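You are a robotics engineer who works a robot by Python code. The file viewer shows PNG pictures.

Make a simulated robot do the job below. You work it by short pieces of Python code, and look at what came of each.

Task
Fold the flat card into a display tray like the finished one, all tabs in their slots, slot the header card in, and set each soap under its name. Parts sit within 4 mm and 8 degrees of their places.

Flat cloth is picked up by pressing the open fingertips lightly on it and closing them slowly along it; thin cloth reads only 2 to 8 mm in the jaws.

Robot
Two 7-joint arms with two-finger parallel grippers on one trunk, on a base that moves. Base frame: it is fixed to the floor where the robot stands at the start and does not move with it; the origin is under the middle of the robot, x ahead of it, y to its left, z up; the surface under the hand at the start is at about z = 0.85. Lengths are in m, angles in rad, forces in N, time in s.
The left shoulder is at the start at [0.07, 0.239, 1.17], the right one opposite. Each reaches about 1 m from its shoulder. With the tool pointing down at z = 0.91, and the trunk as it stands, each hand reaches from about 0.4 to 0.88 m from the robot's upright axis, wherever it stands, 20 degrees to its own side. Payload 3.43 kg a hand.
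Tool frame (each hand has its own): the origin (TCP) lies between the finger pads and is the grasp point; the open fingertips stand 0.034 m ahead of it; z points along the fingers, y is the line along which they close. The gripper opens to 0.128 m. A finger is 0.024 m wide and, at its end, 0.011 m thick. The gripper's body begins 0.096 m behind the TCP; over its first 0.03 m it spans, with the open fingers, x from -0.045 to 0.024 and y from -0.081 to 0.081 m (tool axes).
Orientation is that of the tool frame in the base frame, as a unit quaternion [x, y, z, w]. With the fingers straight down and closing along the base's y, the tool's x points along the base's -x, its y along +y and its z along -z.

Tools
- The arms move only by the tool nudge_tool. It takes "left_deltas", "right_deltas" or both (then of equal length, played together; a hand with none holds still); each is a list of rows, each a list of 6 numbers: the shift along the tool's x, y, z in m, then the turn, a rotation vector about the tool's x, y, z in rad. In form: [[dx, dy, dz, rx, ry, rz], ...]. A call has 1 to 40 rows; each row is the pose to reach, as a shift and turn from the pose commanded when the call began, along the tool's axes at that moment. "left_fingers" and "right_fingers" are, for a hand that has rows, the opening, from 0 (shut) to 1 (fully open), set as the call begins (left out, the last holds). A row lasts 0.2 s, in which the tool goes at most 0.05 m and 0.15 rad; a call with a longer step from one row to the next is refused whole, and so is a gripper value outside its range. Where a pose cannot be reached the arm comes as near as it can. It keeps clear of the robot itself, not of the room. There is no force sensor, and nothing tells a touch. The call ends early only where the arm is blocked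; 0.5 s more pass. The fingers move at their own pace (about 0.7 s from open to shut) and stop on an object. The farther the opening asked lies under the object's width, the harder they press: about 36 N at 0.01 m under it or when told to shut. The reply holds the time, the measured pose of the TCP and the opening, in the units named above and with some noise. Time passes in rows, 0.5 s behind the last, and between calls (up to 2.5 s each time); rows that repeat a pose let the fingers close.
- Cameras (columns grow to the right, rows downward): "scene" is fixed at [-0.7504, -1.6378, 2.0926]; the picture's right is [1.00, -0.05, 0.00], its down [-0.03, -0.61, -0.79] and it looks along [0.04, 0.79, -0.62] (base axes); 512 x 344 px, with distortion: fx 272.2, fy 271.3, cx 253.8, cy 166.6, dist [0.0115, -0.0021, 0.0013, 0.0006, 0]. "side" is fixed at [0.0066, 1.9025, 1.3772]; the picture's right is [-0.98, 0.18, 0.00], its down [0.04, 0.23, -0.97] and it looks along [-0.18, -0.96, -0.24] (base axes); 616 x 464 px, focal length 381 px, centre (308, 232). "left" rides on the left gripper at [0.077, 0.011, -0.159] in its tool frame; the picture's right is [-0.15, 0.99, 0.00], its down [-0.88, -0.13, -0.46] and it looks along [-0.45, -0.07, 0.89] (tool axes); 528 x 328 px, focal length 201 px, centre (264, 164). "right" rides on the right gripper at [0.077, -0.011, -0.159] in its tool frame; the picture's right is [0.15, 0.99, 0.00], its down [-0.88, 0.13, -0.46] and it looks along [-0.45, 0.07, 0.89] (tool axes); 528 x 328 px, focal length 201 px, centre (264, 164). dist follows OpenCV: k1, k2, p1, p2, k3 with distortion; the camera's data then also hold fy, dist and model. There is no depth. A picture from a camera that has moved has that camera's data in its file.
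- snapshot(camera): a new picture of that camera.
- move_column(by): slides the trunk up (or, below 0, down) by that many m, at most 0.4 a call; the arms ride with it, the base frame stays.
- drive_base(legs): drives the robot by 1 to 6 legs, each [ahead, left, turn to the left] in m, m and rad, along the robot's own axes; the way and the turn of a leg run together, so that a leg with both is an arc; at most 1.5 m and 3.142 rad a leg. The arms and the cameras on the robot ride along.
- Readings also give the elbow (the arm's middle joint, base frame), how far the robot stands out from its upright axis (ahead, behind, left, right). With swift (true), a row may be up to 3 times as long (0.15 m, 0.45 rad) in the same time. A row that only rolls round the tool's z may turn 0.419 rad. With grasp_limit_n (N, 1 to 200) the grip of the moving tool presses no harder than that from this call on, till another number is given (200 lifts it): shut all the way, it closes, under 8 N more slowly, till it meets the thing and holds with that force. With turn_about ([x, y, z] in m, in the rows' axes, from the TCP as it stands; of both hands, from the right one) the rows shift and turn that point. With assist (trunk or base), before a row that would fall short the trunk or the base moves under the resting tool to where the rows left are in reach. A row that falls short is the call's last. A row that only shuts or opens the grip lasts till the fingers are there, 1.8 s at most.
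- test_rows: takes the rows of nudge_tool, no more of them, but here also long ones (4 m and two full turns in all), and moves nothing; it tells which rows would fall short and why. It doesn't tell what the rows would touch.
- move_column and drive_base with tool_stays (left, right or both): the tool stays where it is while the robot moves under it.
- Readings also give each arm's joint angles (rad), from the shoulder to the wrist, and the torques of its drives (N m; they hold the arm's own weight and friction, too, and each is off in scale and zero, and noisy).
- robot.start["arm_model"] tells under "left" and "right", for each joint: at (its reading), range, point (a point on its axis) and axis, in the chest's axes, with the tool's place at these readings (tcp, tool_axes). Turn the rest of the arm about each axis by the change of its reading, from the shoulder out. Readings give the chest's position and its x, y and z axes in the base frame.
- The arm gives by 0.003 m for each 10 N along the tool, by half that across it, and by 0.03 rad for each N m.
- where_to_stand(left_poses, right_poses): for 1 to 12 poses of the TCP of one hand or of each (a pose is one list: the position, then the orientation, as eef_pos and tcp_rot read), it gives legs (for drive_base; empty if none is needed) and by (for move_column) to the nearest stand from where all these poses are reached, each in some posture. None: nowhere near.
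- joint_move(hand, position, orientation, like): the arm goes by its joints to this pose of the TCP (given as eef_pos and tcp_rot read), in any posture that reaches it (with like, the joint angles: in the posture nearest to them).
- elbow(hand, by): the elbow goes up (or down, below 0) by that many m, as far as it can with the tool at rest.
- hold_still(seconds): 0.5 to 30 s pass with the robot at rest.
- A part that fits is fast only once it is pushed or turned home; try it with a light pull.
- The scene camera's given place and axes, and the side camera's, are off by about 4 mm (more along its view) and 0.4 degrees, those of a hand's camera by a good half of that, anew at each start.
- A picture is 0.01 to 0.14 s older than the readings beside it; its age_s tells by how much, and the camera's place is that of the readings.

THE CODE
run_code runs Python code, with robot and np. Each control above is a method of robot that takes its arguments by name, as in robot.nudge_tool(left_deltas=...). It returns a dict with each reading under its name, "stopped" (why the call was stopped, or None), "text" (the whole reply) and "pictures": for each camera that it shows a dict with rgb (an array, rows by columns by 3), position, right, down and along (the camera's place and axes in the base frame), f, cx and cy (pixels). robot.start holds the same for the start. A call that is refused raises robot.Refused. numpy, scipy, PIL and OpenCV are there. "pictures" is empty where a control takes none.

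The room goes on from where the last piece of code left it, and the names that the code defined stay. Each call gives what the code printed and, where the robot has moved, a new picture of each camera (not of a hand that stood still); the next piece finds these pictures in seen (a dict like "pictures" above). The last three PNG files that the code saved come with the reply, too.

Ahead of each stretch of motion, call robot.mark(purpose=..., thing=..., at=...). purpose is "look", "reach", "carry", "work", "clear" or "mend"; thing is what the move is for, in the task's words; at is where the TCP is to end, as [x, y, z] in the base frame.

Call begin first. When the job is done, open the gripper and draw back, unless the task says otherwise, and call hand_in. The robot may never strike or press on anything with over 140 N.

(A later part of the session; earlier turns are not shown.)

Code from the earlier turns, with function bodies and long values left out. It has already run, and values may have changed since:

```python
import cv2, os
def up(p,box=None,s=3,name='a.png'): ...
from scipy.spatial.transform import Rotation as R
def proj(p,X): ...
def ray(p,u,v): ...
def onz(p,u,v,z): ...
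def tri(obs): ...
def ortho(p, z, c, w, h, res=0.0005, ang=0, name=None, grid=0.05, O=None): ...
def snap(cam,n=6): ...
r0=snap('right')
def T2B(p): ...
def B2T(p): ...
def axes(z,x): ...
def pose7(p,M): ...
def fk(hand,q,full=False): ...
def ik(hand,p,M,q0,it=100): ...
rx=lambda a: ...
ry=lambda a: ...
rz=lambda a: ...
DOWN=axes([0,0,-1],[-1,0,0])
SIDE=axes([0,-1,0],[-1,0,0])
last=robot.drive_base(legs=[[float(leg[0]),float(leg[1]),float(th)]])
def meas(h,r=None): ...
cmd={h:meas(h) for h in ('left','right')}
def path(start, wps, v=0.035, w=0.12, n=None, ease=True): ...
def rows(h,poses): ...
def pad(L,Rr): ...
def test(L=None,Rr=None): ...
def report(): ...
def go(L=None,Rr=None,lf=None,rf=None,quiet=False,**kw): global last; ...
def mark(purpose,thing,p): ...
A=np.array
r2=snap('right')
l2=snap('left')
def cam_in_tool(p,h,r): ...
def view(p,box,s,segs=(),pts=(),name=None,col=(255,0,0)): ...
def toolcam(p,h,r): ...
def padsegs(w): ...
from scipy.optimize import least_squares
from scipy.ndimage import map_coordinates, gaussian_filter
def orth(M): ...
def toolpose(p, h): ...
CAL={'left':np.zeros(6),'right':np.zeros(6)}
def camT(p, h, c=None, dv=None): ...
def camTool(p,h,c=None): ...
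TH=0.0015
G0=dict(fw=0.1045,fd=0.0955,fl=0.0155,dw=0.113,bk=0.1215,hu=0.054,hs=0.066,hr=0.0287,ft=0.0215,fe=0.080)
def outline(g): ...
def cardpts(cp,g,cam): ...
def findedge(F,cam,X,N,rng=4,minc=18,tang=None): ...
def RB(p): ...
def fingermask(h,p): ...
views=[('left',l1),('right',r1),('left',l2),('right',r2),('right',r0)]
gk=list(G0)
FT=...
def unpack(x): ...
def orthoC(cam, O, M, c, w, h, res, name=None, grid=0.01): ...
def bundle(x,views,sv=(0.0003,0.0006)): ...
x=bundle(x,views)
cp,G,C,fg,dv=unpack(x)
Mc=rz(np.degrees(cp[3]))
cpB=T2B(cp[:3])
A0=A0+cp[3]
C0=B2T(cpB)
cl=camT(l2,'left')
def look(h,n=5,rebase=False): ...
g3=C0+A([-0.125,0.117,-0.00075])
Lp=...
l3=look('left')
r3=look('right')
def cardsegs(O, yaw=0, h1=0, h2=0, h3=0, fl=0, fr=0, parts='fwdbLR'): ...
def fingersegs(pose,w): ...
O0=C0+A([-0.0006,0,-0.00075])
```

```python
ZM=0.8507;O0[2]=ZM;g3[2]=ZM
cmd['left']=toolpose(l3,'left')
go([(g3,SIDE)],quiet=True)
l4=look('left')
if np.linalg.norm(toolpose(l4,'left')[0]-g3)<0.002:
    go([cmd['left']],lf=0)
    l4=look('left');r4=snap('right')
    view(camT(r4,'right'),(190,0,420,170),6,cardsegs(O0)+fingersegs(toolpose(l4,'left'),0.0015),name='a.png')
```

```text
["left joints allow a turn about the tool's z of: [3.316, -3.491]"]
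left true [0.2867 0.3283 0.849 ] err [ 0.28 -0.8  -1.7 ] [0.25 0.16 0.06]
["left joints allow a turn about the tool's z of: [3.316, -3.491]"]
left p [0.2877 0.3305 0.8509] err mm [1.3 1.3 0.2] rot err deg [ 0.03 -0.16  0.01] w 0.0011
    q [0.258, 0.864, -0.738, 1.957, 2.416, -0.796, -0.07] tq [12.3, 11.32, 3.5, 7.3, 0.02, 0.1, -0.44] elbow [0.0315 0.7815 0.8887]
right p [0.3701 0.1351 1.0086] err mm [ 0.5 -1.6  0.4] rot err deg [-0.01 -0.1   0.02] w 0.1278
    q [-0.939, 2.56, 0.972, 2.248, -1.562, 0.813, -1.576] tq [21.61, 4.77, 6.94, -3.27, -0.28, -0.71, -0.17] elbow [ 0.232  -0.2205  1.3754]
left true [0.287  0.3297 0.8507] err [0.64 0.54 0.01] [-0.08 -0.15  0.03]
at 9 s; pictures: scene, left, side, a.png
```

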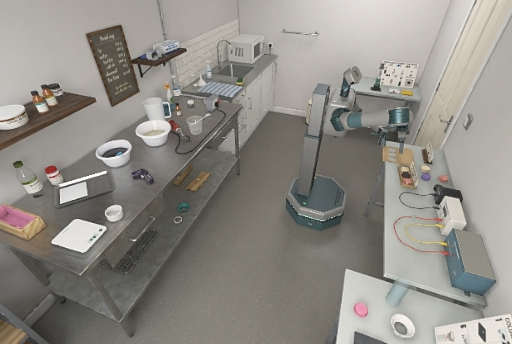

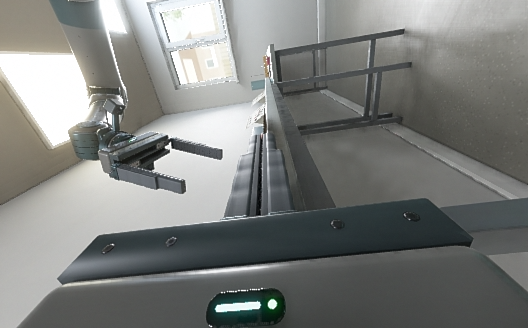

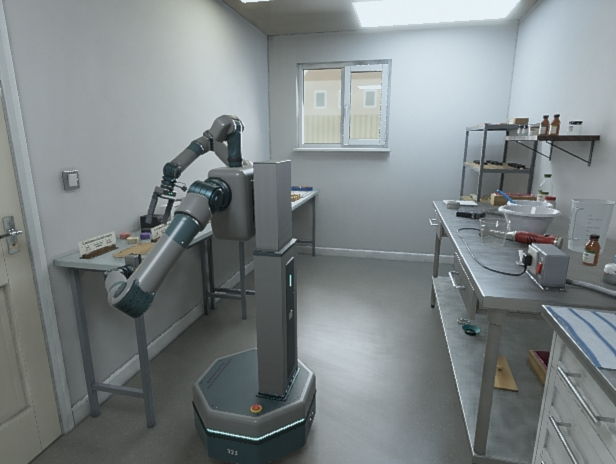

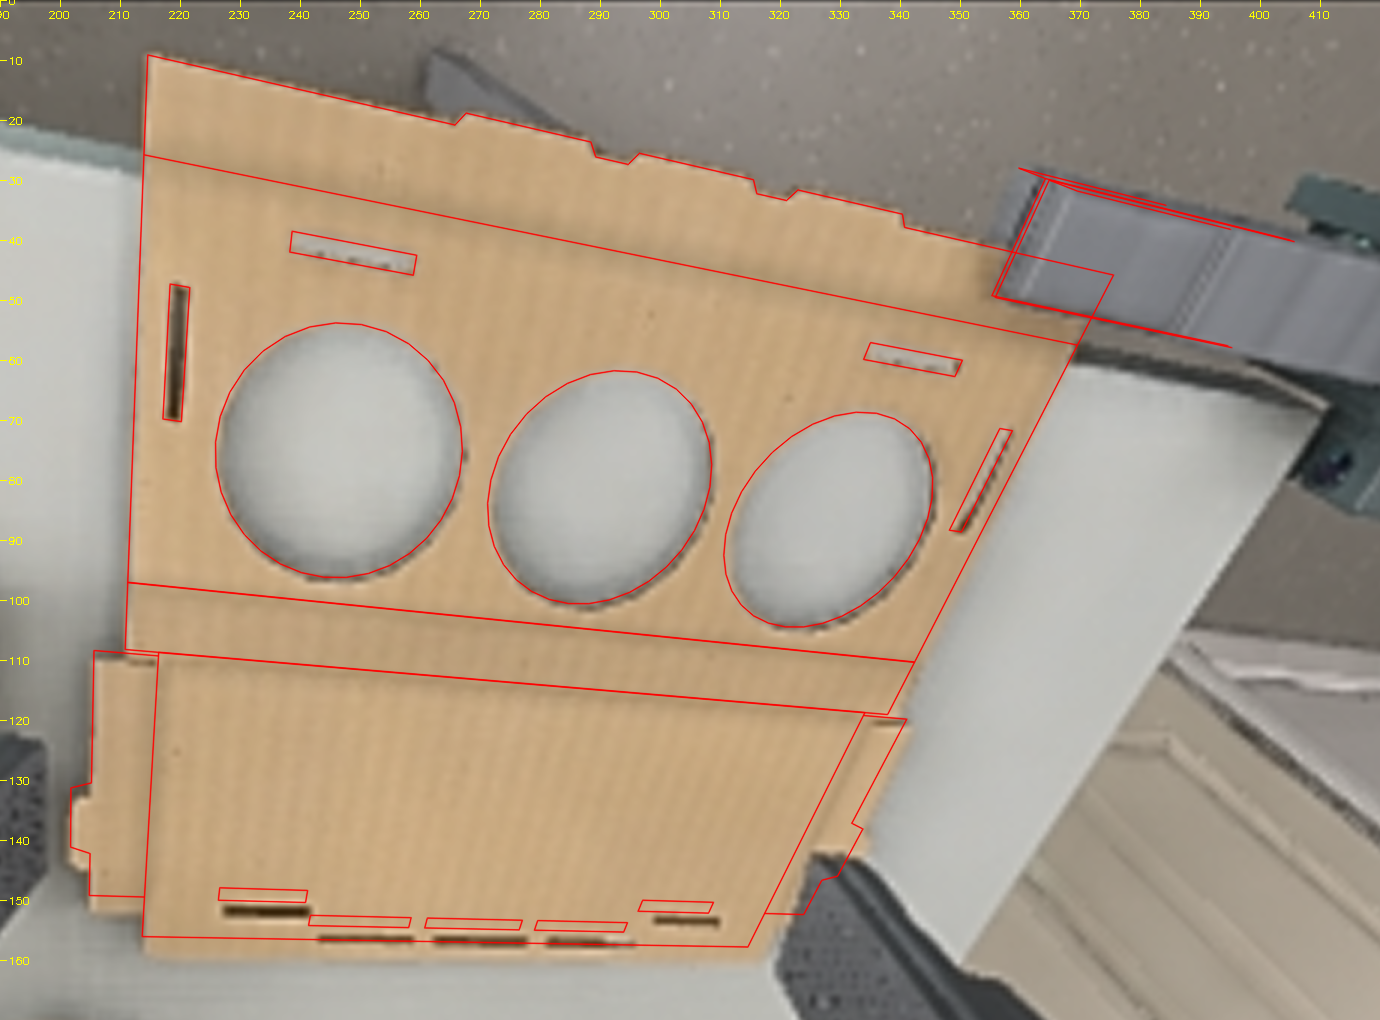

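```python
from matplotlib.path import Path as MPath
```

```text
Traceback (most recent call last):
  File "code19", line 2, in <module>
    from matplotlib.path import Path as MPath
ModuleNotFoundError: No module named 'matplotlib'
at 9 s; pictures: none, as the robot has not moved
```

```python
rect=lambda u0,u1,v0,v1:[(u0,v0),(u1,v0),(u1,v1),(u0,v1)]
bq=[(0,-113),(-15.7,-113)]
for v in (-38,0,38): bq+=[(-15.7,v-15.3),(-18,v-13.5),(-18,v+13.5),(-15.7,v+15.3)]
bq+=[(-15.7,113),(0,113)]
flap=lambda s:[(1,0),(1,s*15.7),(40.5,s*15.7),(42.5,s*21),(62.5,s*21),(64.5,s*15.7),(79.9,s*15.7),(79.9,0)]
PAN={'f':(rect(0,95.5,-104.8,104.8),[rect(85.5,89.7,v-16.3,v+16.3) for v in (-38,0,38)]+[rect(75.6,80.4,v-13.3,v+13.3) for v in(-69.8,69.8)]),
 'L':(flap(1),[]),'R':(flap(-1),[]),'w':(rect(0,-17.8,-113,113),[]),
 'd':(rect(0,-87.6,-113,113),[[(-35.6+29*np.cos(a),66*k+29*np.sin(a)) for a in np.arange(24)*np.pi/12] for k in(-1,0,1)]+[rect(-39,-66,s*102.8,s*106.8) for s in(-1,1)]+[rect(-75.8,-79.6,s*56.5,s*83.1) for s in(-1,1)]),
 'b':(bq,[])}
def inside(k,q):
    o,hs=PAN[k];f=lambda poly:A([cv2.pointPolygonTest(A(poly,np.float32),(float(a),float(b)),False)>0 for a,b in q])
    m=f(o)
    for h_ in hs:
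        if m.any(): m&=~f(h_)
    return m
def frames(s):
    Rz=rz(s['yaw'])@ry(s['pitch'])@rx(s['roll']);O=A([s['x'],s['y'],s['z']])*1e-3
    R1=ry(s['h1']);t1=R1@A([-0.0178,0,0]);R2=ry(s['h1']+s['h2']);t2=t1+R2@A([-0.0876,0,0]);R3=ry(s['h1']+s['h2']+s['h3'])
    F={'f':(np.eye(3),np.zeros(3)),'L':(rx(s['fl']),A([0,0.1048,0])),'R':(rx(-s['fr']),A([0,-0.1048,0])),'w':(R1,np.zeros(3)),'d':(R2,t1),'b':(R3,t2)}
    return {k:(Rz@a,Rz@b+O) for k,(a,b) in F.items()}
def segs(s,parts='fwdbLR'):
    F=frames(s);out=[]
    for k in parts:
        for poly in [PAN[k][0]]+PAN[k][1]:
            q=np.c_[A(list(poly)+[poly[0]])*1e-3,np.zeros(len(poly)+1)];out.append(q@F[k][0].T+F[k][1])
    return out
SAMP=[]
for k,(o,hs) in PAN.items():
    for poly in [o]+[h_ for h_ in hs if len(h_)>4]:
        for a,b in zip(poly,list(poly[1:])+[poly[0]]):
            a=A(a,float);b=A(b,float);Ln=np.linalg.norm(b-a)
            if Ln<7: continue
            t=(b-a)/Ln;n=A([t[1],-t[0]])
            if inside(k,[(a+b)/2+n*0.3])[0]: n=-n
            for f in (np.linspace(3,Ln-3,int(Ln/5)) if Ln>10 else [Ln/2]): SAMP.append((k,np.r_[a+t*f,0]*1e-3,np.r_[n,0],np.r_[t,0]))
SK=A([q[0] for q in SAMP]);SP,SN,ST_=[A([q[i] for q in SAMP]) for i in(1,2,3)]
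def spts(s,cam):
    F=frames(s);X=np.zeros_like(SP);N=X.copy();T=X.copy()
    for k,(Rm,t) in F.items():
        m=SK==k;x_=SP[m]@Rm.T+t;n=SN[m]@Rm.T;d=cam['position']-x_
        side=np.sign(d@Rm[:,2]);vis=(d*n).sum(1)>0
        X[m]=x_+np.outer(side*np.where(vis,0.1,0.5)*TH,Rm[:,2]);N[m]=n;T[m]=ST_[m]@Rm.T
    return X,N,T
def hits(s,cam,Y):  # nearest panel hit along the rays to Y, as a fraction of the way
    F=frames(s);o=cam['position'];best=np.full(len(Y),np.inf)
    for k,(Rm,t) in F.items():
        ol=(o-t)@Rm;dl=(Y-o)@Rm;lam=-ol[2]/(dl[:,2]+1e-12);q=(ol+dl*lam[:,None])[:,:2]*1e3
        m=inside(k,q)&(lam>0);best=np.where(m,np.minimum(best,lam),best)
    return best
def fitcard(s,cams,free,prior=None,rngs=(6,4,2,2),parts='fwdbLR',minc=18,show=True):
    s=dict(s);s0=dict(s);prior=prior or {}
    for rng in rngs:
        obs=[]
        for cam in cams:
            X,N,T=spts(s,cam);uv,n,ok=findedge(RB(cam),cam,X,N,rng,minc=minc,tang=T)
            u0=proj(cam,X);Y=A([cam['position']+ray(cam,*q)*np.linalg.norm(x_-cam['position']) for q,x_ in zip(u0+n*2.5,X)])
            ok&=np.isinf(hits(s,cam,Y))&np.isin(SK,list(parts))
            Y=A([cam['position']+ray(cam,*q)*np.linalg.norm(x_-cam['position']) for q,x_ in zip(u0-n*2.0,X)])
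            ok&=np.isfinite(hits(s,cam,Y))
            if 'mask' in cam:
                ii=np.clip(uv.astype(int),0,[527,327]);ok&=cam['mask'][ii[:,1],ii[:,0]]==0
            obs.append((uv,n,ok))
        def res(x):
            s.update(zip(free,x));out=[((proj(c,spts(s,c)[0])-uv)*n).sum(1)[ok]/0.35 for c,(uv,n,ok) in zip(cams,obs)]
            return np.concatenate(out+[A([(s[k]-s0[k])/prior.get(k,20) for k in free])])
        r=least_squares(res,[s[k] for k in free],loss='cauchy');rr=res(r.x)
    sd=np.sqrt(np.diag(np.linalg.pinv(r.jac.T@r.jac)))
    if show: print(' '.join('%s=%.1f(%.1f)'%(k,s[k],d) for k,d in zip(free,sd)),'| n',[{k:int((o[2]&(SK==k)).sum()) for k in parts} for o in obs],'mad',np.round(np.median(abs(rr))*0.35,2))
    return {k:float(v) for k,v in s.items()}
def fingerhulls(pose,w):
    t,M=pose;out=[]
    for sg in (-1,1):
        for z0,z1,th,hw in ((-0.008,0.034,0.011,0.012),(-0.096,-0.008,0.018,0.013)):
            out.append(A([[a*hw,sg*(w/2+b*th),z] for a in(-1,1) for b in(0,1) for z in(z0,z1)])@M.T+t)
    out.append(A([[a,b,z] for a in(-0.045,0.024) for b in(-0.081,0.081) for z in(-0.096,-0.126)])@M.T+t)
    return out
def withmask(p,h,other=None):
    cam=camT(p,h);m=np.zeros((328,528),np.uint8);H=fingerhulls(toolpose(p,h),last[h+'_width'])[:4]
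    if other is not None:
        o='left' if h=='right' else 'right';H+=fingerhulls(toolpose(other,o),last[o+'_width'])
    for q in H:
        uv=proj(cam,q)
        if (uv[:,0]>-5000).all(): cv2.fillConvexPoly(m,cv2.convexHull(np.clip(uv,-3000,3000).astype(np.int32)),1)
    cv2.fillPoly(m,[A([(90,234),(445,196),(528,328),(0,328)] if h=='left' else [(85,190),(425,229),(528,328),(0,328)],np.int32)],1)
    cam['mask']=cv2.dilate(m,np.ones((5,5),np.uint8));return cam
S=dict(x=O0[0]*1e3,y=O0[1]*1e3,z=ZM*1e3,yaw=0,pitch=0,roll=0,h1=0,h2=0,h3=0,fl=0,fr=0)
print('before');S0=fitcard(S,[camT(r2,'right'),camT(l2,'left')],list(S))
r4=snap('right');c=withmask(r4,'right',l4)
S1=fitcard(S,[c],['x','y','z','yaw','pitch','roll','h1','h2','h3'])
view(c,(190,0,420,170),6,segs(S1),name='a.png');
```

```text
before
x=410.5(0.0) y=212.1(0.1) z=849.8(0.5) yaw=-0.0(0.0) pitch=-0.3(0.3) roll=0.0(0.1) h1=1.1(2.0) h2=-0.8(1.9) h3=-3.2(2.4) fl=-0.1(1.4) fr=0.7(1.7) | n [{'f': 48, 'w': 6, 'd': 106, 'b': 45, 'L': 14, 'R': 18}, {'f': 48, 'w': 6, 'd': 106, 'b': 45, 'L': 19, 'R': 17}] mad 0.13
x=410.1(0.1) y=212.2(0.1) z=855.5(0.6) yaw=-0.0(0.1) pitch=-2.8(0.3) roll=-0.3(0.1) h1=-0.9(2.1) h2=1.0(2.0) h3=8.3(2.3) | n [{'f': 44, 'w': 6, 'd': 106, 'b': 34, 'L': 8, 'R': 14}] mad 0.07
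at 9 s; pictures: a.png
```

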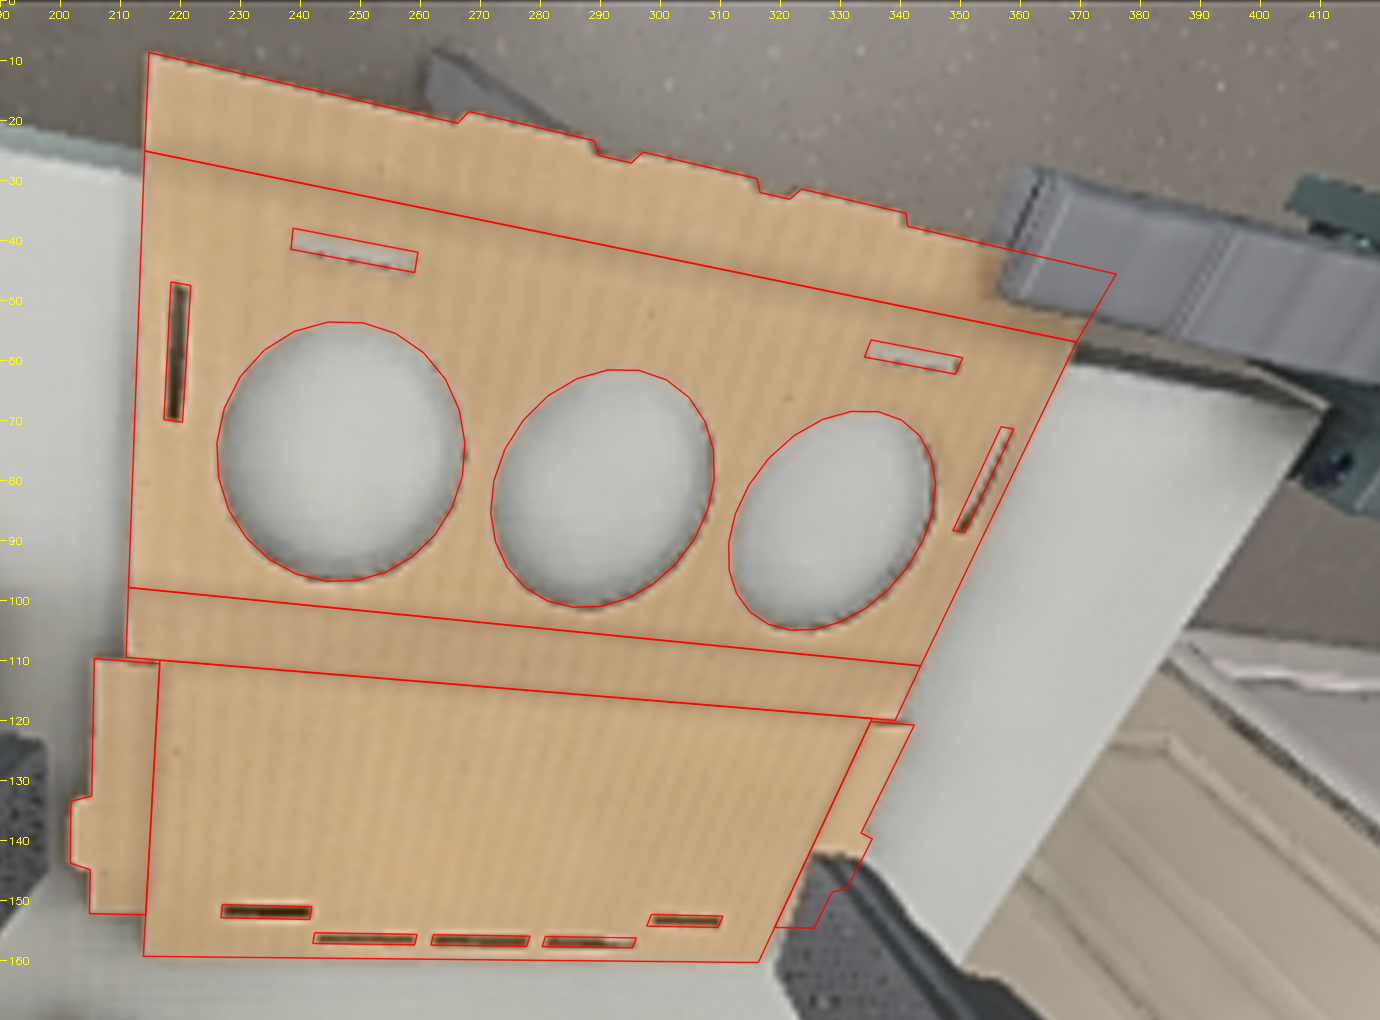

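```python
sm=lambda t:np.clip(t,0,1)**2*(3-2*np.clip(t,0,1))
H3=A([0.4105-0.1054,g3[1],ZM]);arm3=g3-H3;print(arm3)
def fold3(a,dy,dz): return (H3+A([0,dy,dz])+ry(a)@arm3,ry(a)@SIDE)
n=18
Lp=[]
for i in range(1,n+1):
    t=i/n;Lp.append(fold3(102*(0.5*t+0.5*sm(t)),0.097*sm(t/0.75),0.003*sm(t/0.12)))
test(Lp)
mark('work','flat card: fold the back wall',Lp[-1][0])
go(Lp)
l5=look('left');r5=snap('right')
c=withmask(r5,'right',l5);c2=withmask(l5,'left')
S2=dict(S,x=410.5,y=309.1,z=851,h3=98,h2=2)
view(c,(270,20,440,180),8,segs(S2),name='a.png');view(c2,(180,60,400,220),6,segs(S2),name='b.png');
```

```text
[-0.0187  0.      0.    ]
every row is in reach
["left joints allow a turn about the tool's z of: [5.236, -1.571]"]
left p [0.3082 0.4257 0.8702] err mm [-0.8 -0.4 -1.8] rot err deg [ 0.1  -0.24 -0.13] w 0.0011
    q [0.227, 0.986, -0.6, 1.843, 2.576, -1.011, 1.63] tq [13.89, 15.74, 5.24, 7.8, 0.21, 0.11, -0.43] elbow [0.0109 0.818  0.9327]
right p [0.3705 0.1354 1.0085] err mm [ 0.9 -1.3  0.3] rot err deg [-0.11 -0.1  -0.11] w 0.1278
    q [-0.948, 2.557, 0.981, 2.248, -1.567, 0.824, -1.573] tq [21.8, 5.28, 7.45, -3.07, -0.27, -0.7, -0.12] elbow [ 0.2364 -0.2221  1.3719]
left true [0.3097 0.4259 0.8703] err [ 0.72 -0.23 -1.71] [ 0.05 -0.38 -0.25]
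at 13 s; pictures: scene, left, side, a.png, b.png
```

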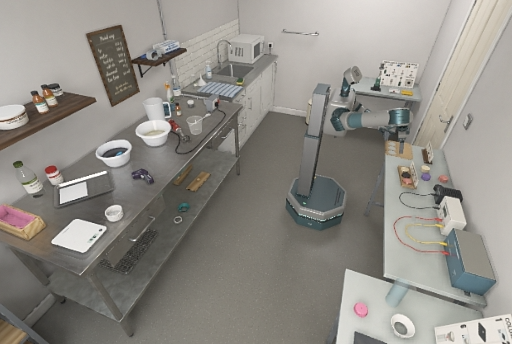

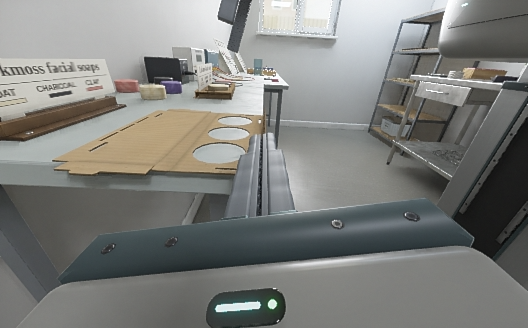

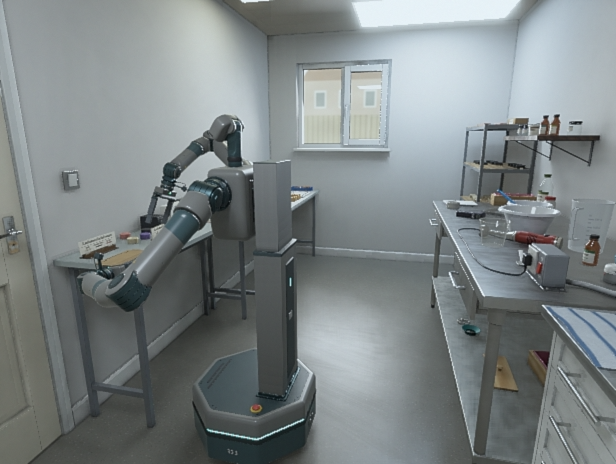

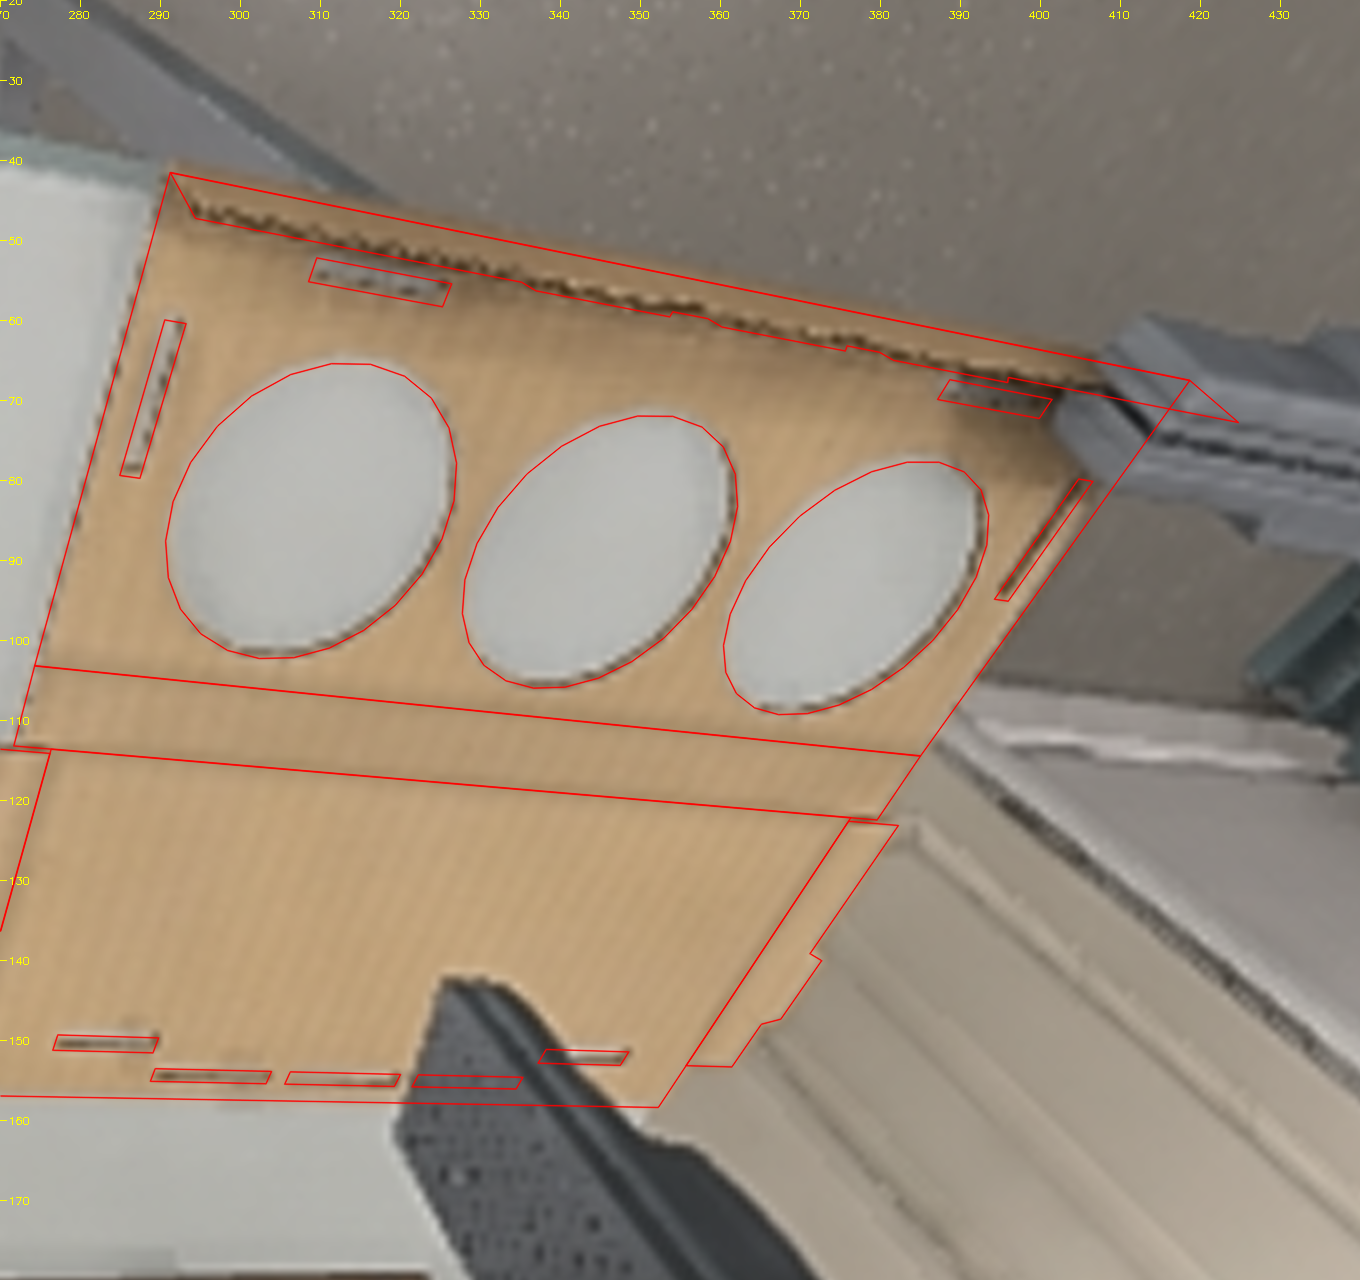

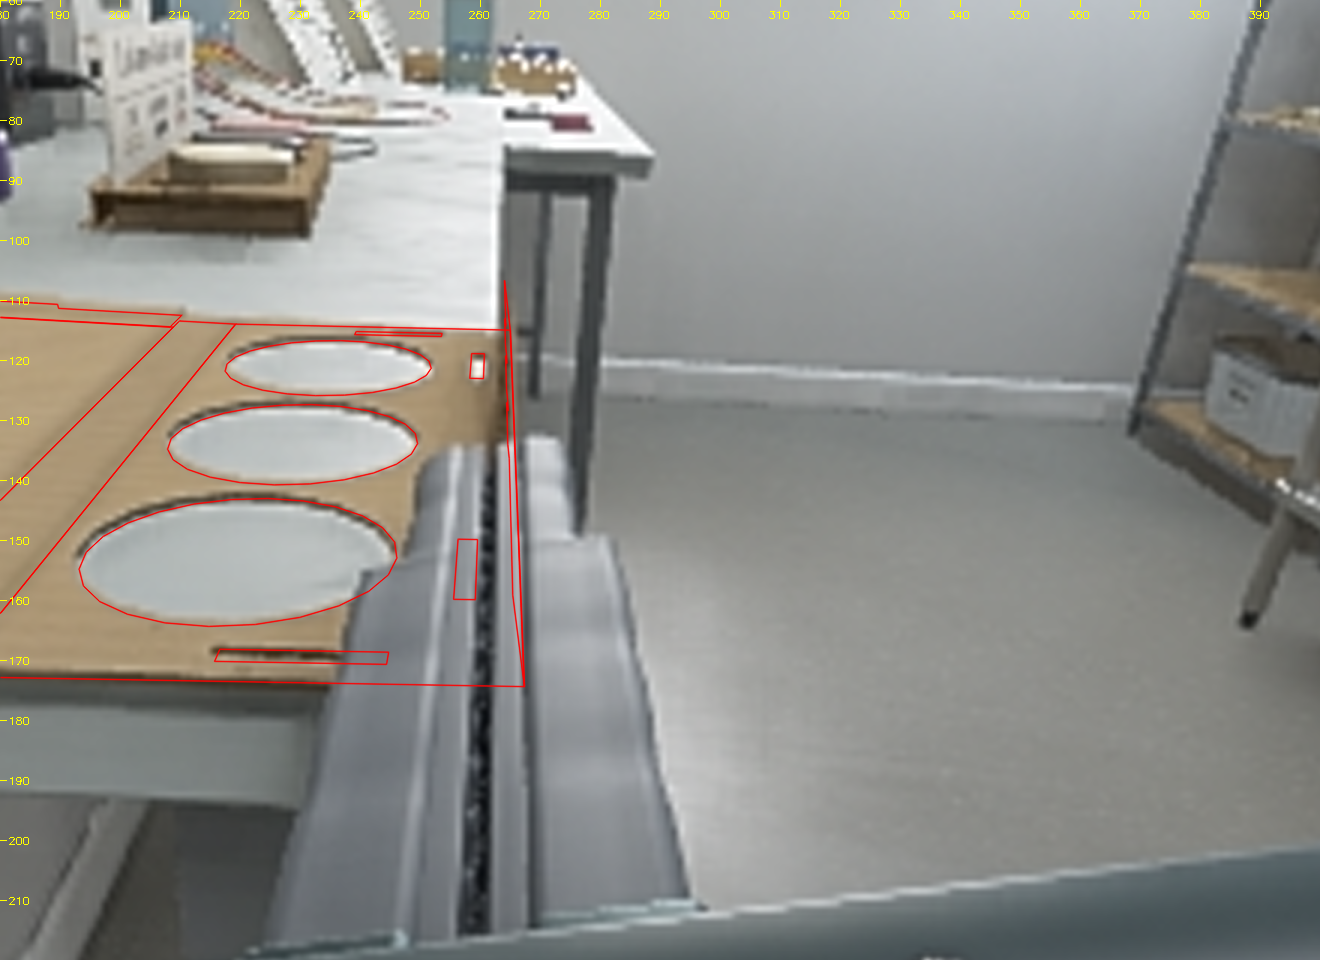

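```python
def LUM(p): return p['rgb'].astype(float)@A([0.3,0.59,0.11])
def findline(F,cam,X,T,rng=3,minc=12):
    uv=proj(cam,X);tt=proj(cam,X+T*1e-4)-uv;tt/=np.linalg.norm(tt,axis=1)[:,None]+1e-12
    n=np.c_[tt[:,1],-tt[:,0]];s=np.arange(-rng-2,rng+2.01,0.25);pr=0
    for dt in(-1,0,1):
        Q=(uv+dt*tt)[:,None]+s[None,:,None]*n[:,None];pr=pr+map_coordinates(F,[Q[...,1]-.5,Q[...,0]-.5],order=3,mode='nearest')/3
    gr=np.minimum(pr[:,:-16],pr[:,16:])-pr[:,8:-8];g2=(pr[:,2:-14]+pr[:,14:-2])/2-pr[:,8:-8]
    k=g2.argmax(1);i=np.arange(len(k));ok=(k>0)&(k<g2.shape[1]-1)&(gr[i,k]>minc)
    k=np.clip(k,1,g2.shape[1]-2);a,b,c=g2[i,k-1],g2[i,k],g2[i,k+1]
    off=s[8:-8][k]+0.25*0.5*(a-c)/(a-2*b+c-1e-9)
    ok&=(uv[:,0]>6)&(uv[:,0]<522)&(uv[:,1]>6)&(uv[:,1]<322)
    return uv+off[:,None]*n,n,ok
HINGE=np.zeros(len(SP),bool)
HINGE|=(SK=='w')&(abs(SN[:,0])>.9);HINGE|=(SK=='d')&(abs(SN[:,0])>.9)&((SP[:,0]>-1e-4)|(SP[:,0]<-0.0875));HINGE|=(SK=='b')&(SP[:,0]>-1e-4)
HINGE|=(SK=='f')&((SP[:,0]<1e-4)|((abs(SN[:,1])>.9)&(SP[:,0]<0.08)));HINGE|=np.isin(SK,['L','R'])&(abs(SP[:,1])<1e-4)
def mpts(s):
    F=frames(s);X=np.zeros_like(SP)
    for k,(Rm,t) in F.items(): m=SK==k;X[m]=SP[m]@Rm.T+t
    return X
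def fitcard(s,cams,free,prior=None,rngs=(6,4,2,2),parts='fwdbLR',minc=18,show=True,dbg=None):
    s=dict(s);s0=dict(s);prior=prior or {}
    for rng in rngs:
        obs=[]
        for cam in cams:
            X,N,T=spts(s,cam);uv,n,ok=findedge(RB(cam),cam,X,N,rng,minc=minc,tang=T)
            u0=proj(cam,X);dist=np.linalg.norm(X-cam['position'],axis=1)
            def Yat(q):
                d=((q[:,0]-cam['cx'])/cam['f'])[:,None]*cam['right']+((q[:,1]-cam['cy'])/cam['f'])[:,None]*cam['down']+cam['along']
                return cam['position']+d/np.linalg.norm(d,axis=1)[:,None]*dist[:,None]
            out_=hits(s,cam,Yat(u0+n*2.5));in_=hits(s,cam,Yat(u0-n*2.0));Xm=mpts(s)
            front=hits(s,cam,Xm+N*3e-4)>1-0.002/dist
            ok&=np.isinf(out_)&np.isfinite(in_)&np.isin(SK,list(parts))&front
            uv2,n2,ok2=findline(LUM(cam),cam,Xm,T,min(rng,4))
            facing=((cam['position']-Xm)*N).sum(1)/dist>0.45
            ok2&=facing&~HINGE&np.isin(SK,list(parts))&front&~ok
            if 'mask' in cam:
                for o_,u_ in((ok,uv),(ok2,uv2)):
                    ii=np.clip(u_.astype(int),0,[527,327]);o_&=cam['mask'][ii[:,1],ii[:,0]]==0
            obs.append((uv,n,ok,uv2,n2,ok2))
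        def res(x):
            s.update(zip(free,x));out=[];Xm=mpts(s)
            for c,(uv,n,ok,uv2,n2,ok2) in zip(cams,obs):
                out+=[((proj(c,spts(s,c)[0])-uv)*n).sum(1)[ok]/0.35,((proj(c,Xm)-uv2)*n2).sum(1)[ok2]/0.35]
            return np.concatenate(out+[A([(s[k]-s0[k])/prior.get(k,20) for k in free])])
        r=least_squares(res,[s[k] for k in free],loss='cauchy');rr=res(r.x)
    sd=np.sqrt(np.diag(np.linalg.pinv(r.jac.T@r.jac)))
    if show: print(' '.join('%s=%.1f(%.1f)'%(k,s[k],d) for k,d in zip(free,sd)),'| n',[' '.join('%s%d+%d'%(k,(o[2]&(SK==k)).sum(),(o[5]&(SK==k)).sum()) for k in parts) for o in obs],'mad',np.round(np.median(abs(rr))*0.35,2))
    return {k:float(v) for k,v in s.items()}
fr=['x','y','z','yaw','pitch','roll','h1','h2','h3']
S2=fitcard(S2,[c,c2],fr,prior=dict(h1=1,h2=2))
Lp=[fold3(96,0.097,0.0025),fold3(91,0.097,0.002)]
go(Lp,lf=0.115)
l6=look('left');r6=snap('right')
c=withmask(r6,'right',l6);c2=withmask(l6,'left')
S3=fitcard(dict(S2,h3=88,h1=0,h2=0,pitch=0,roll=0),[c,c2],fr,prior=dict(h1=1,h2=2))
view(c,(270,20,440,120),8,segs(S3),name='a.png');view(c2,(220,90,310,190),10,segs(S3),name='b.png');
```

```text
x=409.8(0.1) y=308.3(0.1) z=852.0(0.1) yaw=-0.3(0.1) pitch=-0.4(0.1) roll=-0.2(0.0) h1=0.2(0.6) h2=0.5(0.7) h3=101.7(0.6) | n ['f30+0 w6+0 d140+0 b45+24 L17+0 R19+0', 'f48+2 w6+0 d107+3 b19+0 L16+3 R17+0'] mad 0.22
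["left joints allow a turn about the tool's z of: [5.061, -1.745]"]
left p [0.3063 0.4266 0.8682] err mm [ 0.8  0.5 -3.2] rot err deg [0.31 0.06 0.09] w 0.015
    q [0.19, 0.969, -0.552, 1.854, 2.538, -1.019, 1.478] tq [14.34, 15.22, 6.82, 8.9, 0.6, 0.13, -0.56] elbow [0.007  0.8159 0.9264]
right p [0.3704 0.1355 1.0085] err mm [ 0.8 -1.3  0.3] rot err deg [-0.11 -0.1  -0.11] w 0.1278
    q [-0.948, 2.557, 0.981, 2.248, -1.567, 0.824, -1.573] tq [21.8, 4.42, 7.55, -3.33, -0.26, -0.7, -0.16] elbow [ 0.2364 -0.2221  1.3719]
left true [0.3056 0.4262 0.8673] err [ 0.19  0.03 -4.06] [0.38 0.16 0.06]
x=413.4(0.1) y=308.1(0.1) z=850.7(0.1) yaw=-1.2(0.1) pitch=0.1(0.1) roll=0.0(0.0) h1=-0.1(0.6) h2=0.2(0.6) h3=80.7(0.5) | n ['f28+0 w6+0 d101+0 b0+32 L17+0 R19+0', 'f47+2 w7+0 d85+3 b0+0 L17+2 R16+0'] mad 0.13
at 14 s; pictures: scene, left, side, a.png, b.png
```

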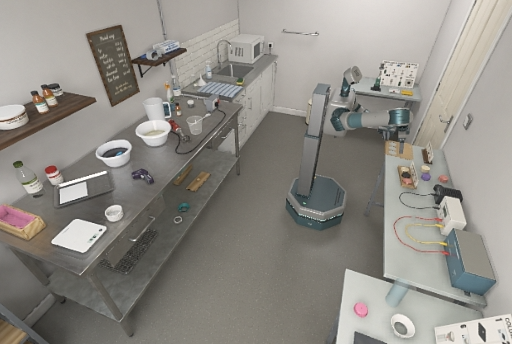

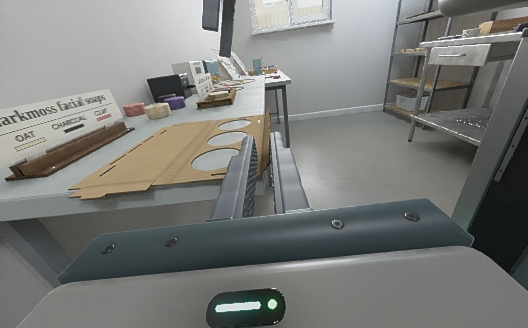

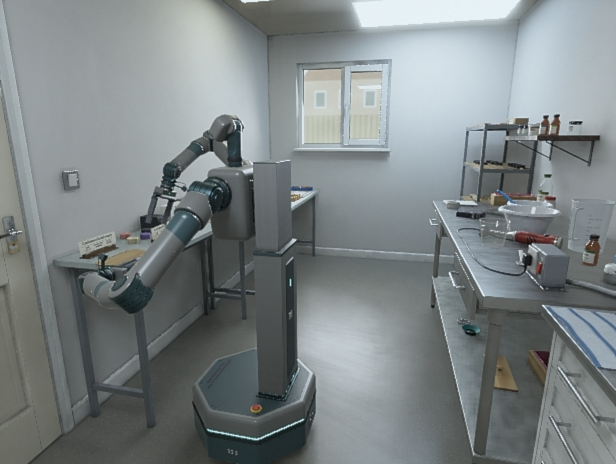

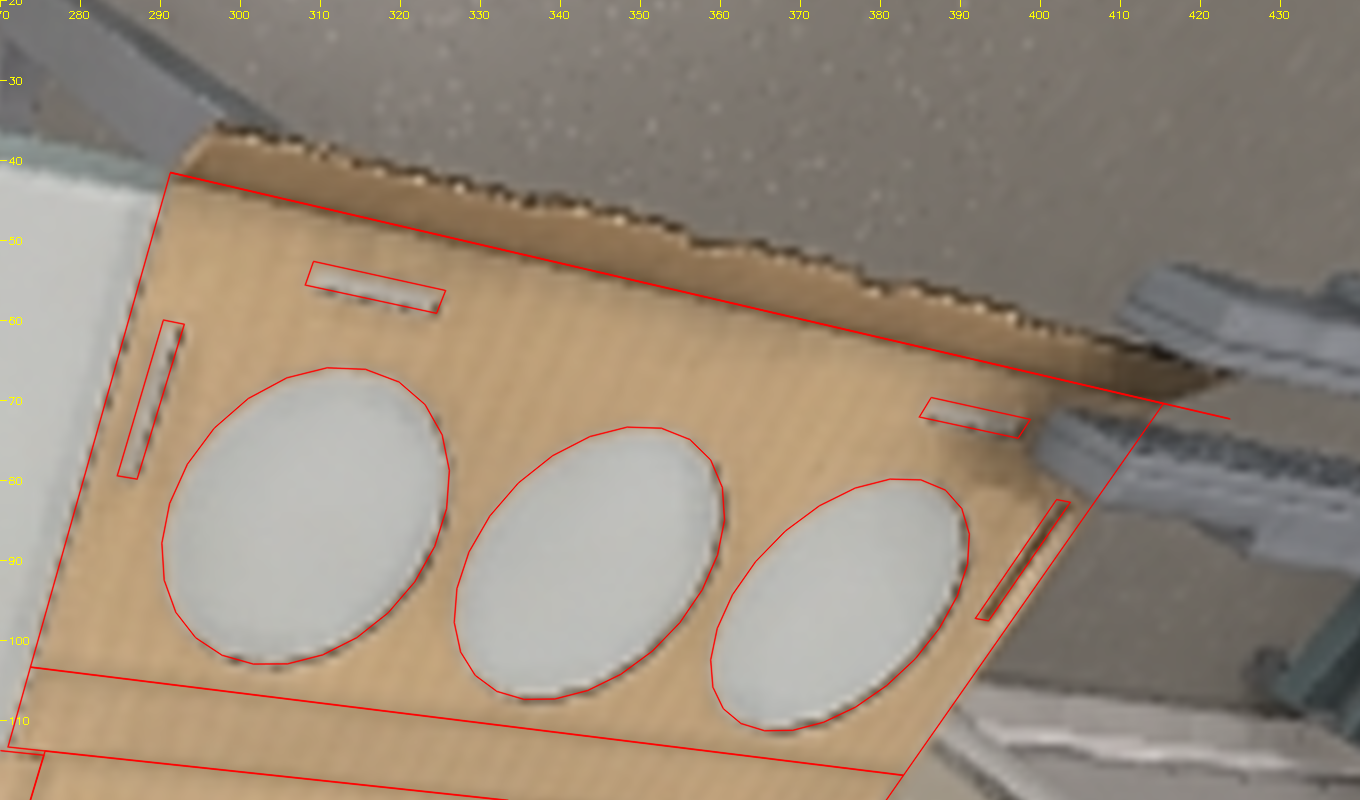

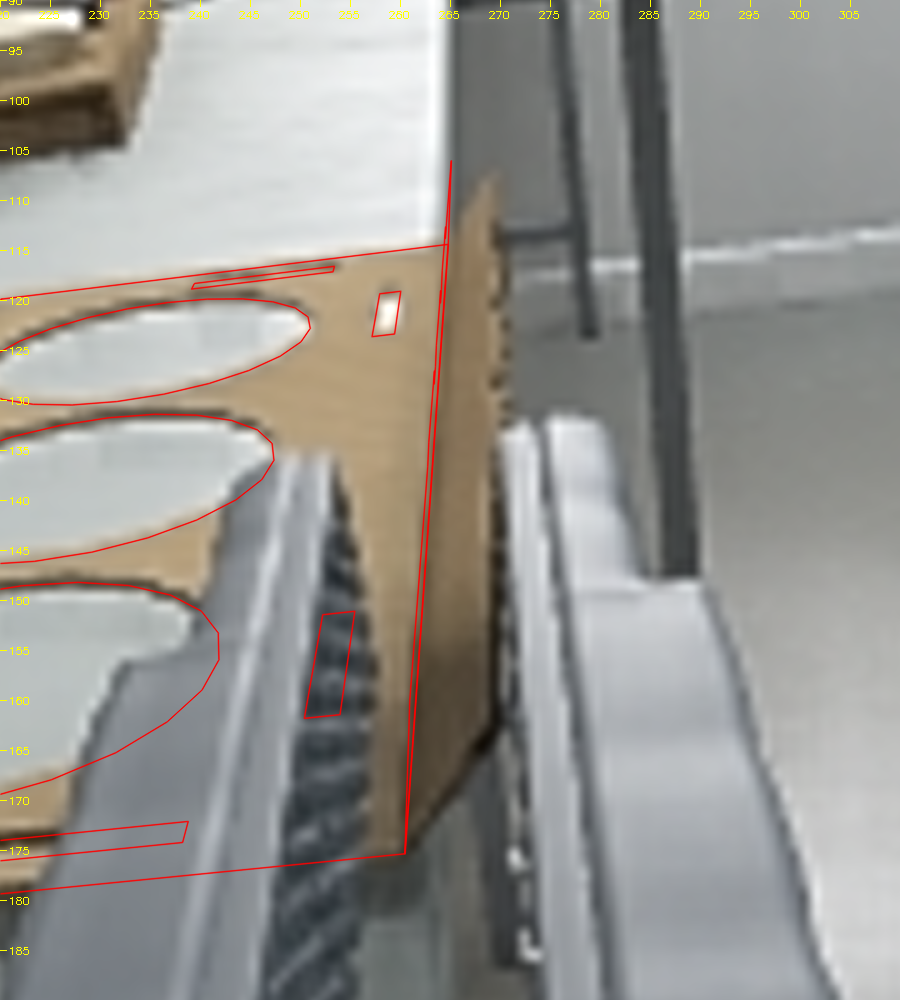

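```python
S3=fitcard(dict(S3,h3=50),[c,c2],fr,prior=dict(h1=1,h2=2))
l7=look('left');r7=snap('right')
c=withmask(r7,'right',l7);c2=withmask(l7,'left')
S3=fitcard(dict(S3),[c,c2],fr,prior=dict(h1=1,h2=2))
view(c,(270,20,440,120),8,segs(S3),name='a.png');view(c2,(220,90,310,190),10,segs(S3),name='b.png');
up(l5,(130,30,280,110),9,'c.png')
```

```text
x=413.3(0.1) y=308.1(0.1) z=850.7(0.1) yaw=-1.3(0.1) pitch=0.1(0.1) roll=0.0(0.0) h1=-0.1(0.5) h2=0.1(0.6) h3=51.0(0.6) | n ['f29+0 w6+0 d101+0 b34+0 L17+0 R19+0', 'f47+2 w7+0 d85+3 b22+2 L17+1 R16+0'] mad 0.14
left true [0.3056 0.4262 0.8673] err [ 0.19  0.03 -4.06] [0.38 0.16 0.06]
x=413.4(0.1) y=308.1(0.1) z=850.7(0.1) yaw=-1.3(0.1) pitch=0.1(0.1) roll=-0.0(0.0) h1=-0.1(0.6) h2=0.2(0.6) h3=50.9(0.6) | n ['f29+0 w6+0 d101+0 b34+0 L17+0 R19+0', 'f47+2 w7+0 d85+3 b21+3 L17+2 R16+0'] mad 0.15
at 14 s; pictures: a.png, b.png, c.png
```

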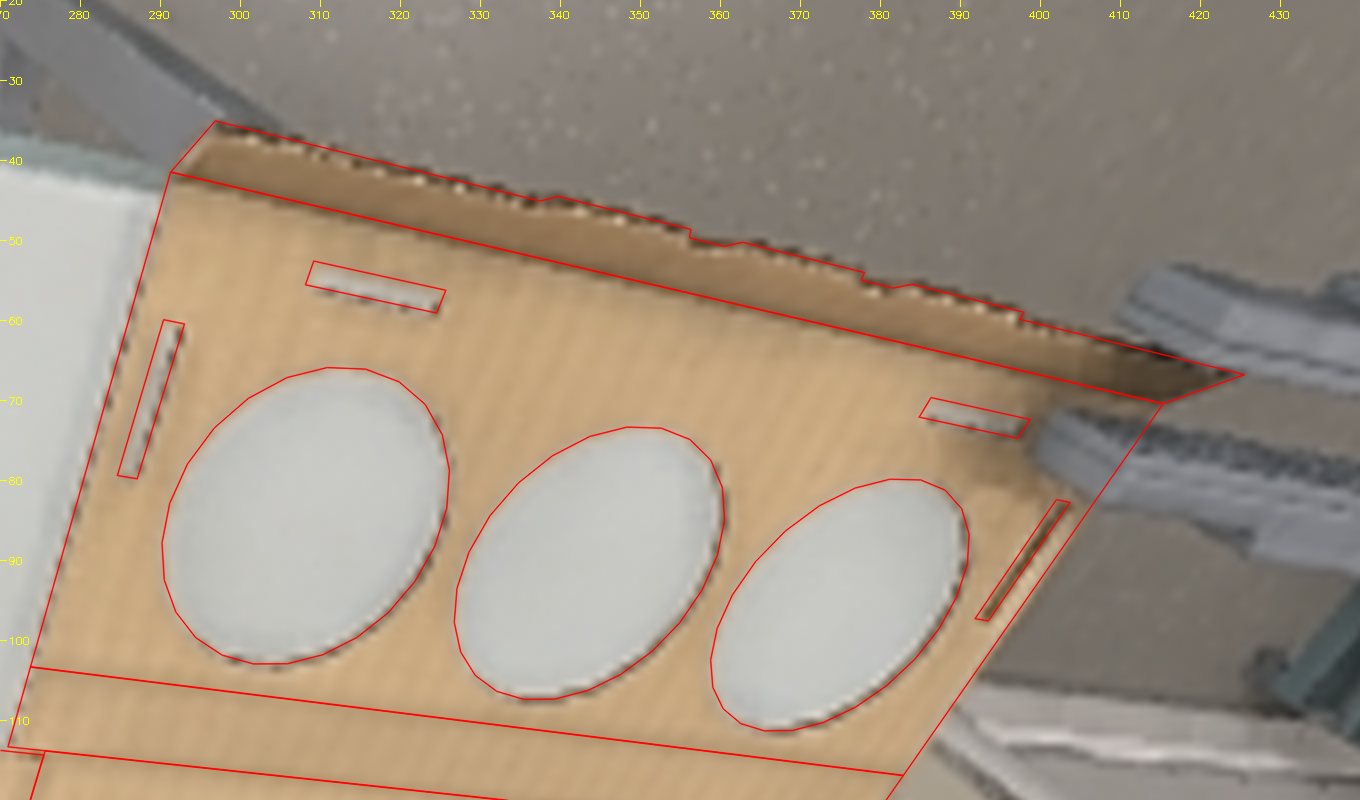

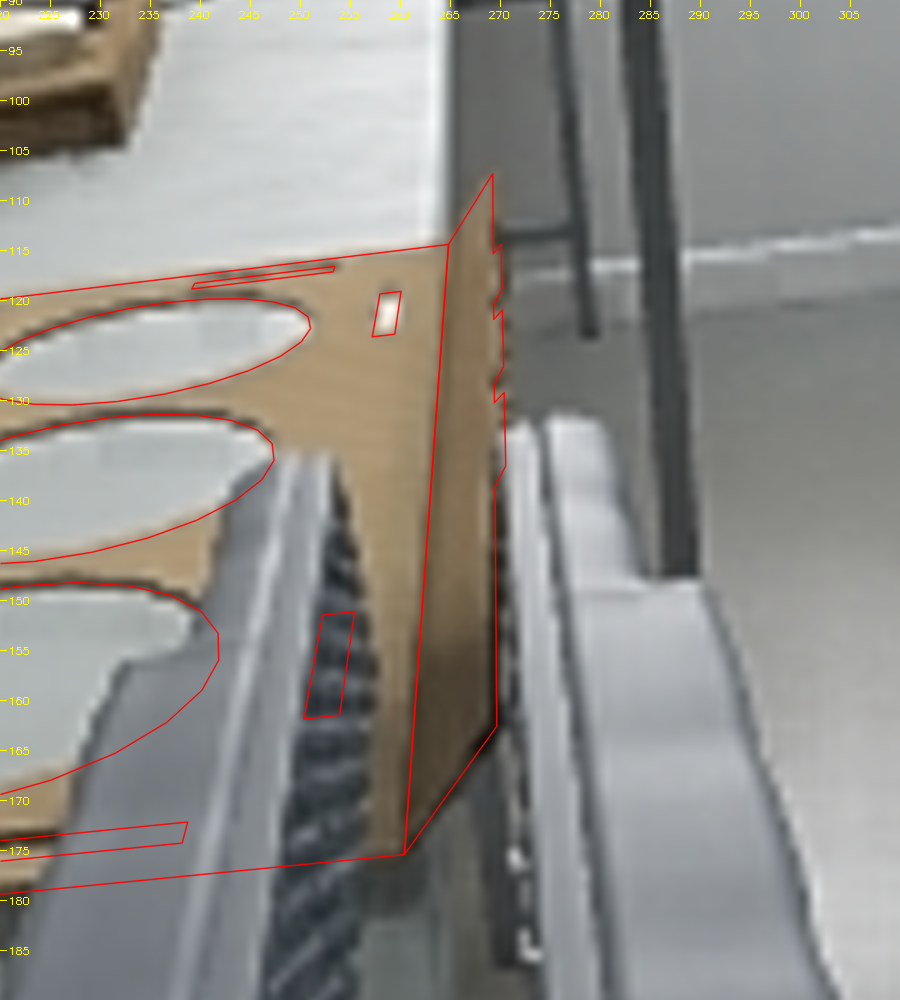

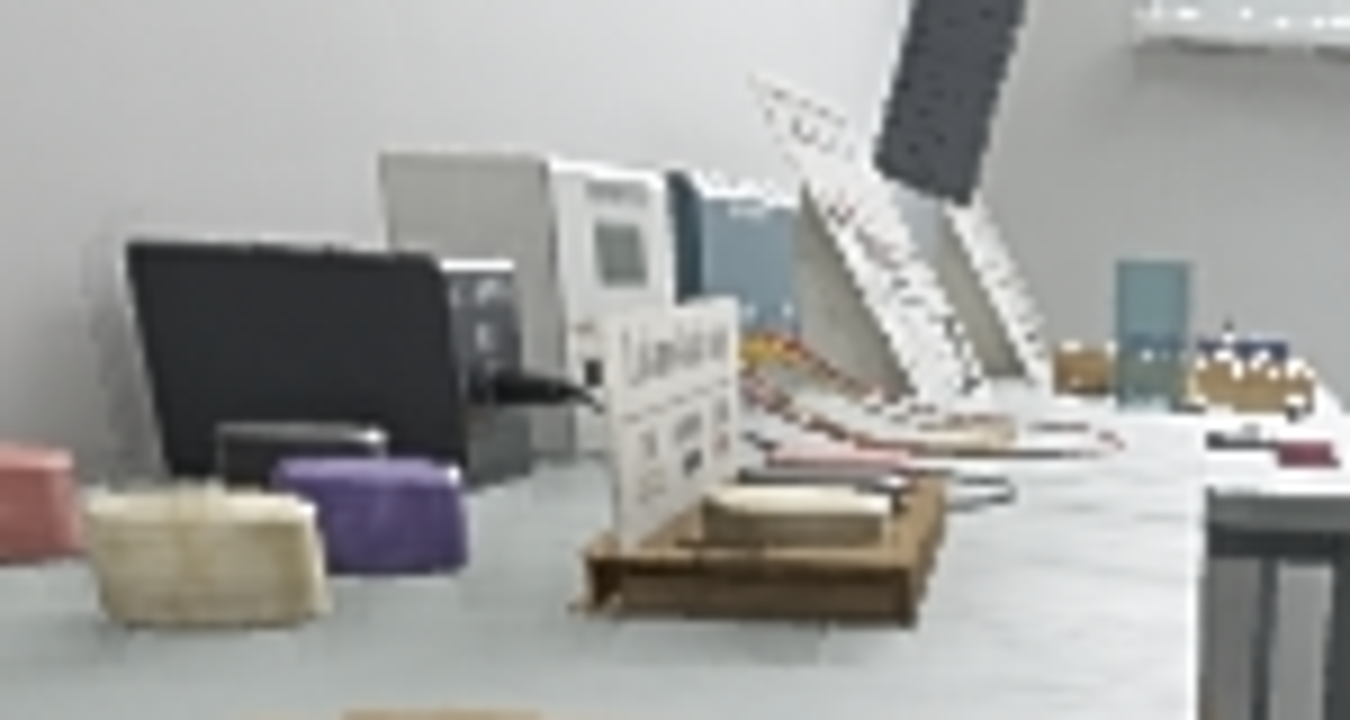

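```python
def cardpt(s,u,v,w=0):
    return A([s['x'],s['y'],850.75])*1e-3+rz(s['yaw'])@A([u,v,w])*1e-3
pin=cardpt(S3,-30,29,0.75+34);Mp=rz(S3['yaw'])@DOWN
Rp=path(cmd['right'],[(pin+A([0,-0.02,0.05]),Mp),(pin+A([0,0,0.012]),Mp)])
Rp+=[(pin+A([0,0,0.003]),Mp),(pin+A([0,0,-0.002]),Mp),(pin+A([0,0,-0.004]),Mp)]
test(None,Rp);print(pin,len(Rp))
mark('reach','flat card: hold the deck down',pin)
go(None,Rp)
r8=look('right');l8=look('left')
c=withmask(r8,'right',l8);c2=withmask(l8,'left',r8)
S4=fitcard(S3,[c,c2],fr,prior=dict(h1=1,h2=2))
view(c,(100,20,400,220),4.5,segs(S4),name='a.png');
```

```text
right hand would fall short: row 2, 3, 4, 5, 6, 7, 8, 9, 10, 11, 12 (row 2: joint 1, 2 at its end (1 is at the shoulder); short by 0.02 m and 0.035 rad; another posture of the arm reaches the last pose; with assist the robot looks for a place from which the rows are in reach)
[0.384  0.3377 0.8855] 12
['right hand out of reach, approached as far as the arm can: row 2 (row 2: joint 1, 2 at its end (1 is at the shoulder); short by 0.019 m and 0.035 rad)', "right joints allow a turn about the tool's z of: [4.538, -1.396]"]
left p [0.3059 0.4268 0.8685] err mm [ 0.4  0.6 -2.9] rot err deg [ 0.39  0.19 -0.05] w 0.015
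    q [0.192, 0.972, -0.55, 1.857, 2.538, -1.018, 1.48] tq [15.24, 14.25, 6.69, 8.54, 0.68, -0.04, -0.54] elbow [0.007  0.8159 0.9264]
right p [0.3729 0.1582 1.0005] err mm [ -11.1 -179.6  119. ] rot err deg [ 12.77 -13.54   2.27] w 0.1278
    q [-1.155, 2.559, 1.234, 2.201, -1.592, 1.063, -1.546] tq [23.35, 2.77, 8.57, -3.09, -0.38, -0.73, -0.17] elbow [ 0.2642 -0.224   1.3081]
right true [0.3737 0.1578 1.0016] err [ -10.3  -179.93  120.12] [ 12.8  -13.49   2.24]
left true [0.3053 0.4263 0.8675] err [-0.17  0.16 -3.88] [0.43 0.11 0.03]
x=415.9(0.1) y=308.3(0.1) z=850.9(0.2) yaw=-1.2(0.1) pitch=0.9(0.1) roll=0.0(0.0) h1=-2.1(0.9) h2=1.2(1.0) h3=49.6(0.7) | n ['f28+0 w6+0 d102+0 b35+2 L13+0 R19+1', 'f44+2 w7+0 d83+2 b8+2 L13+2 R16+0'] mad 0.18
at 15 s; pictures: scene, right, left, side, a.png
```

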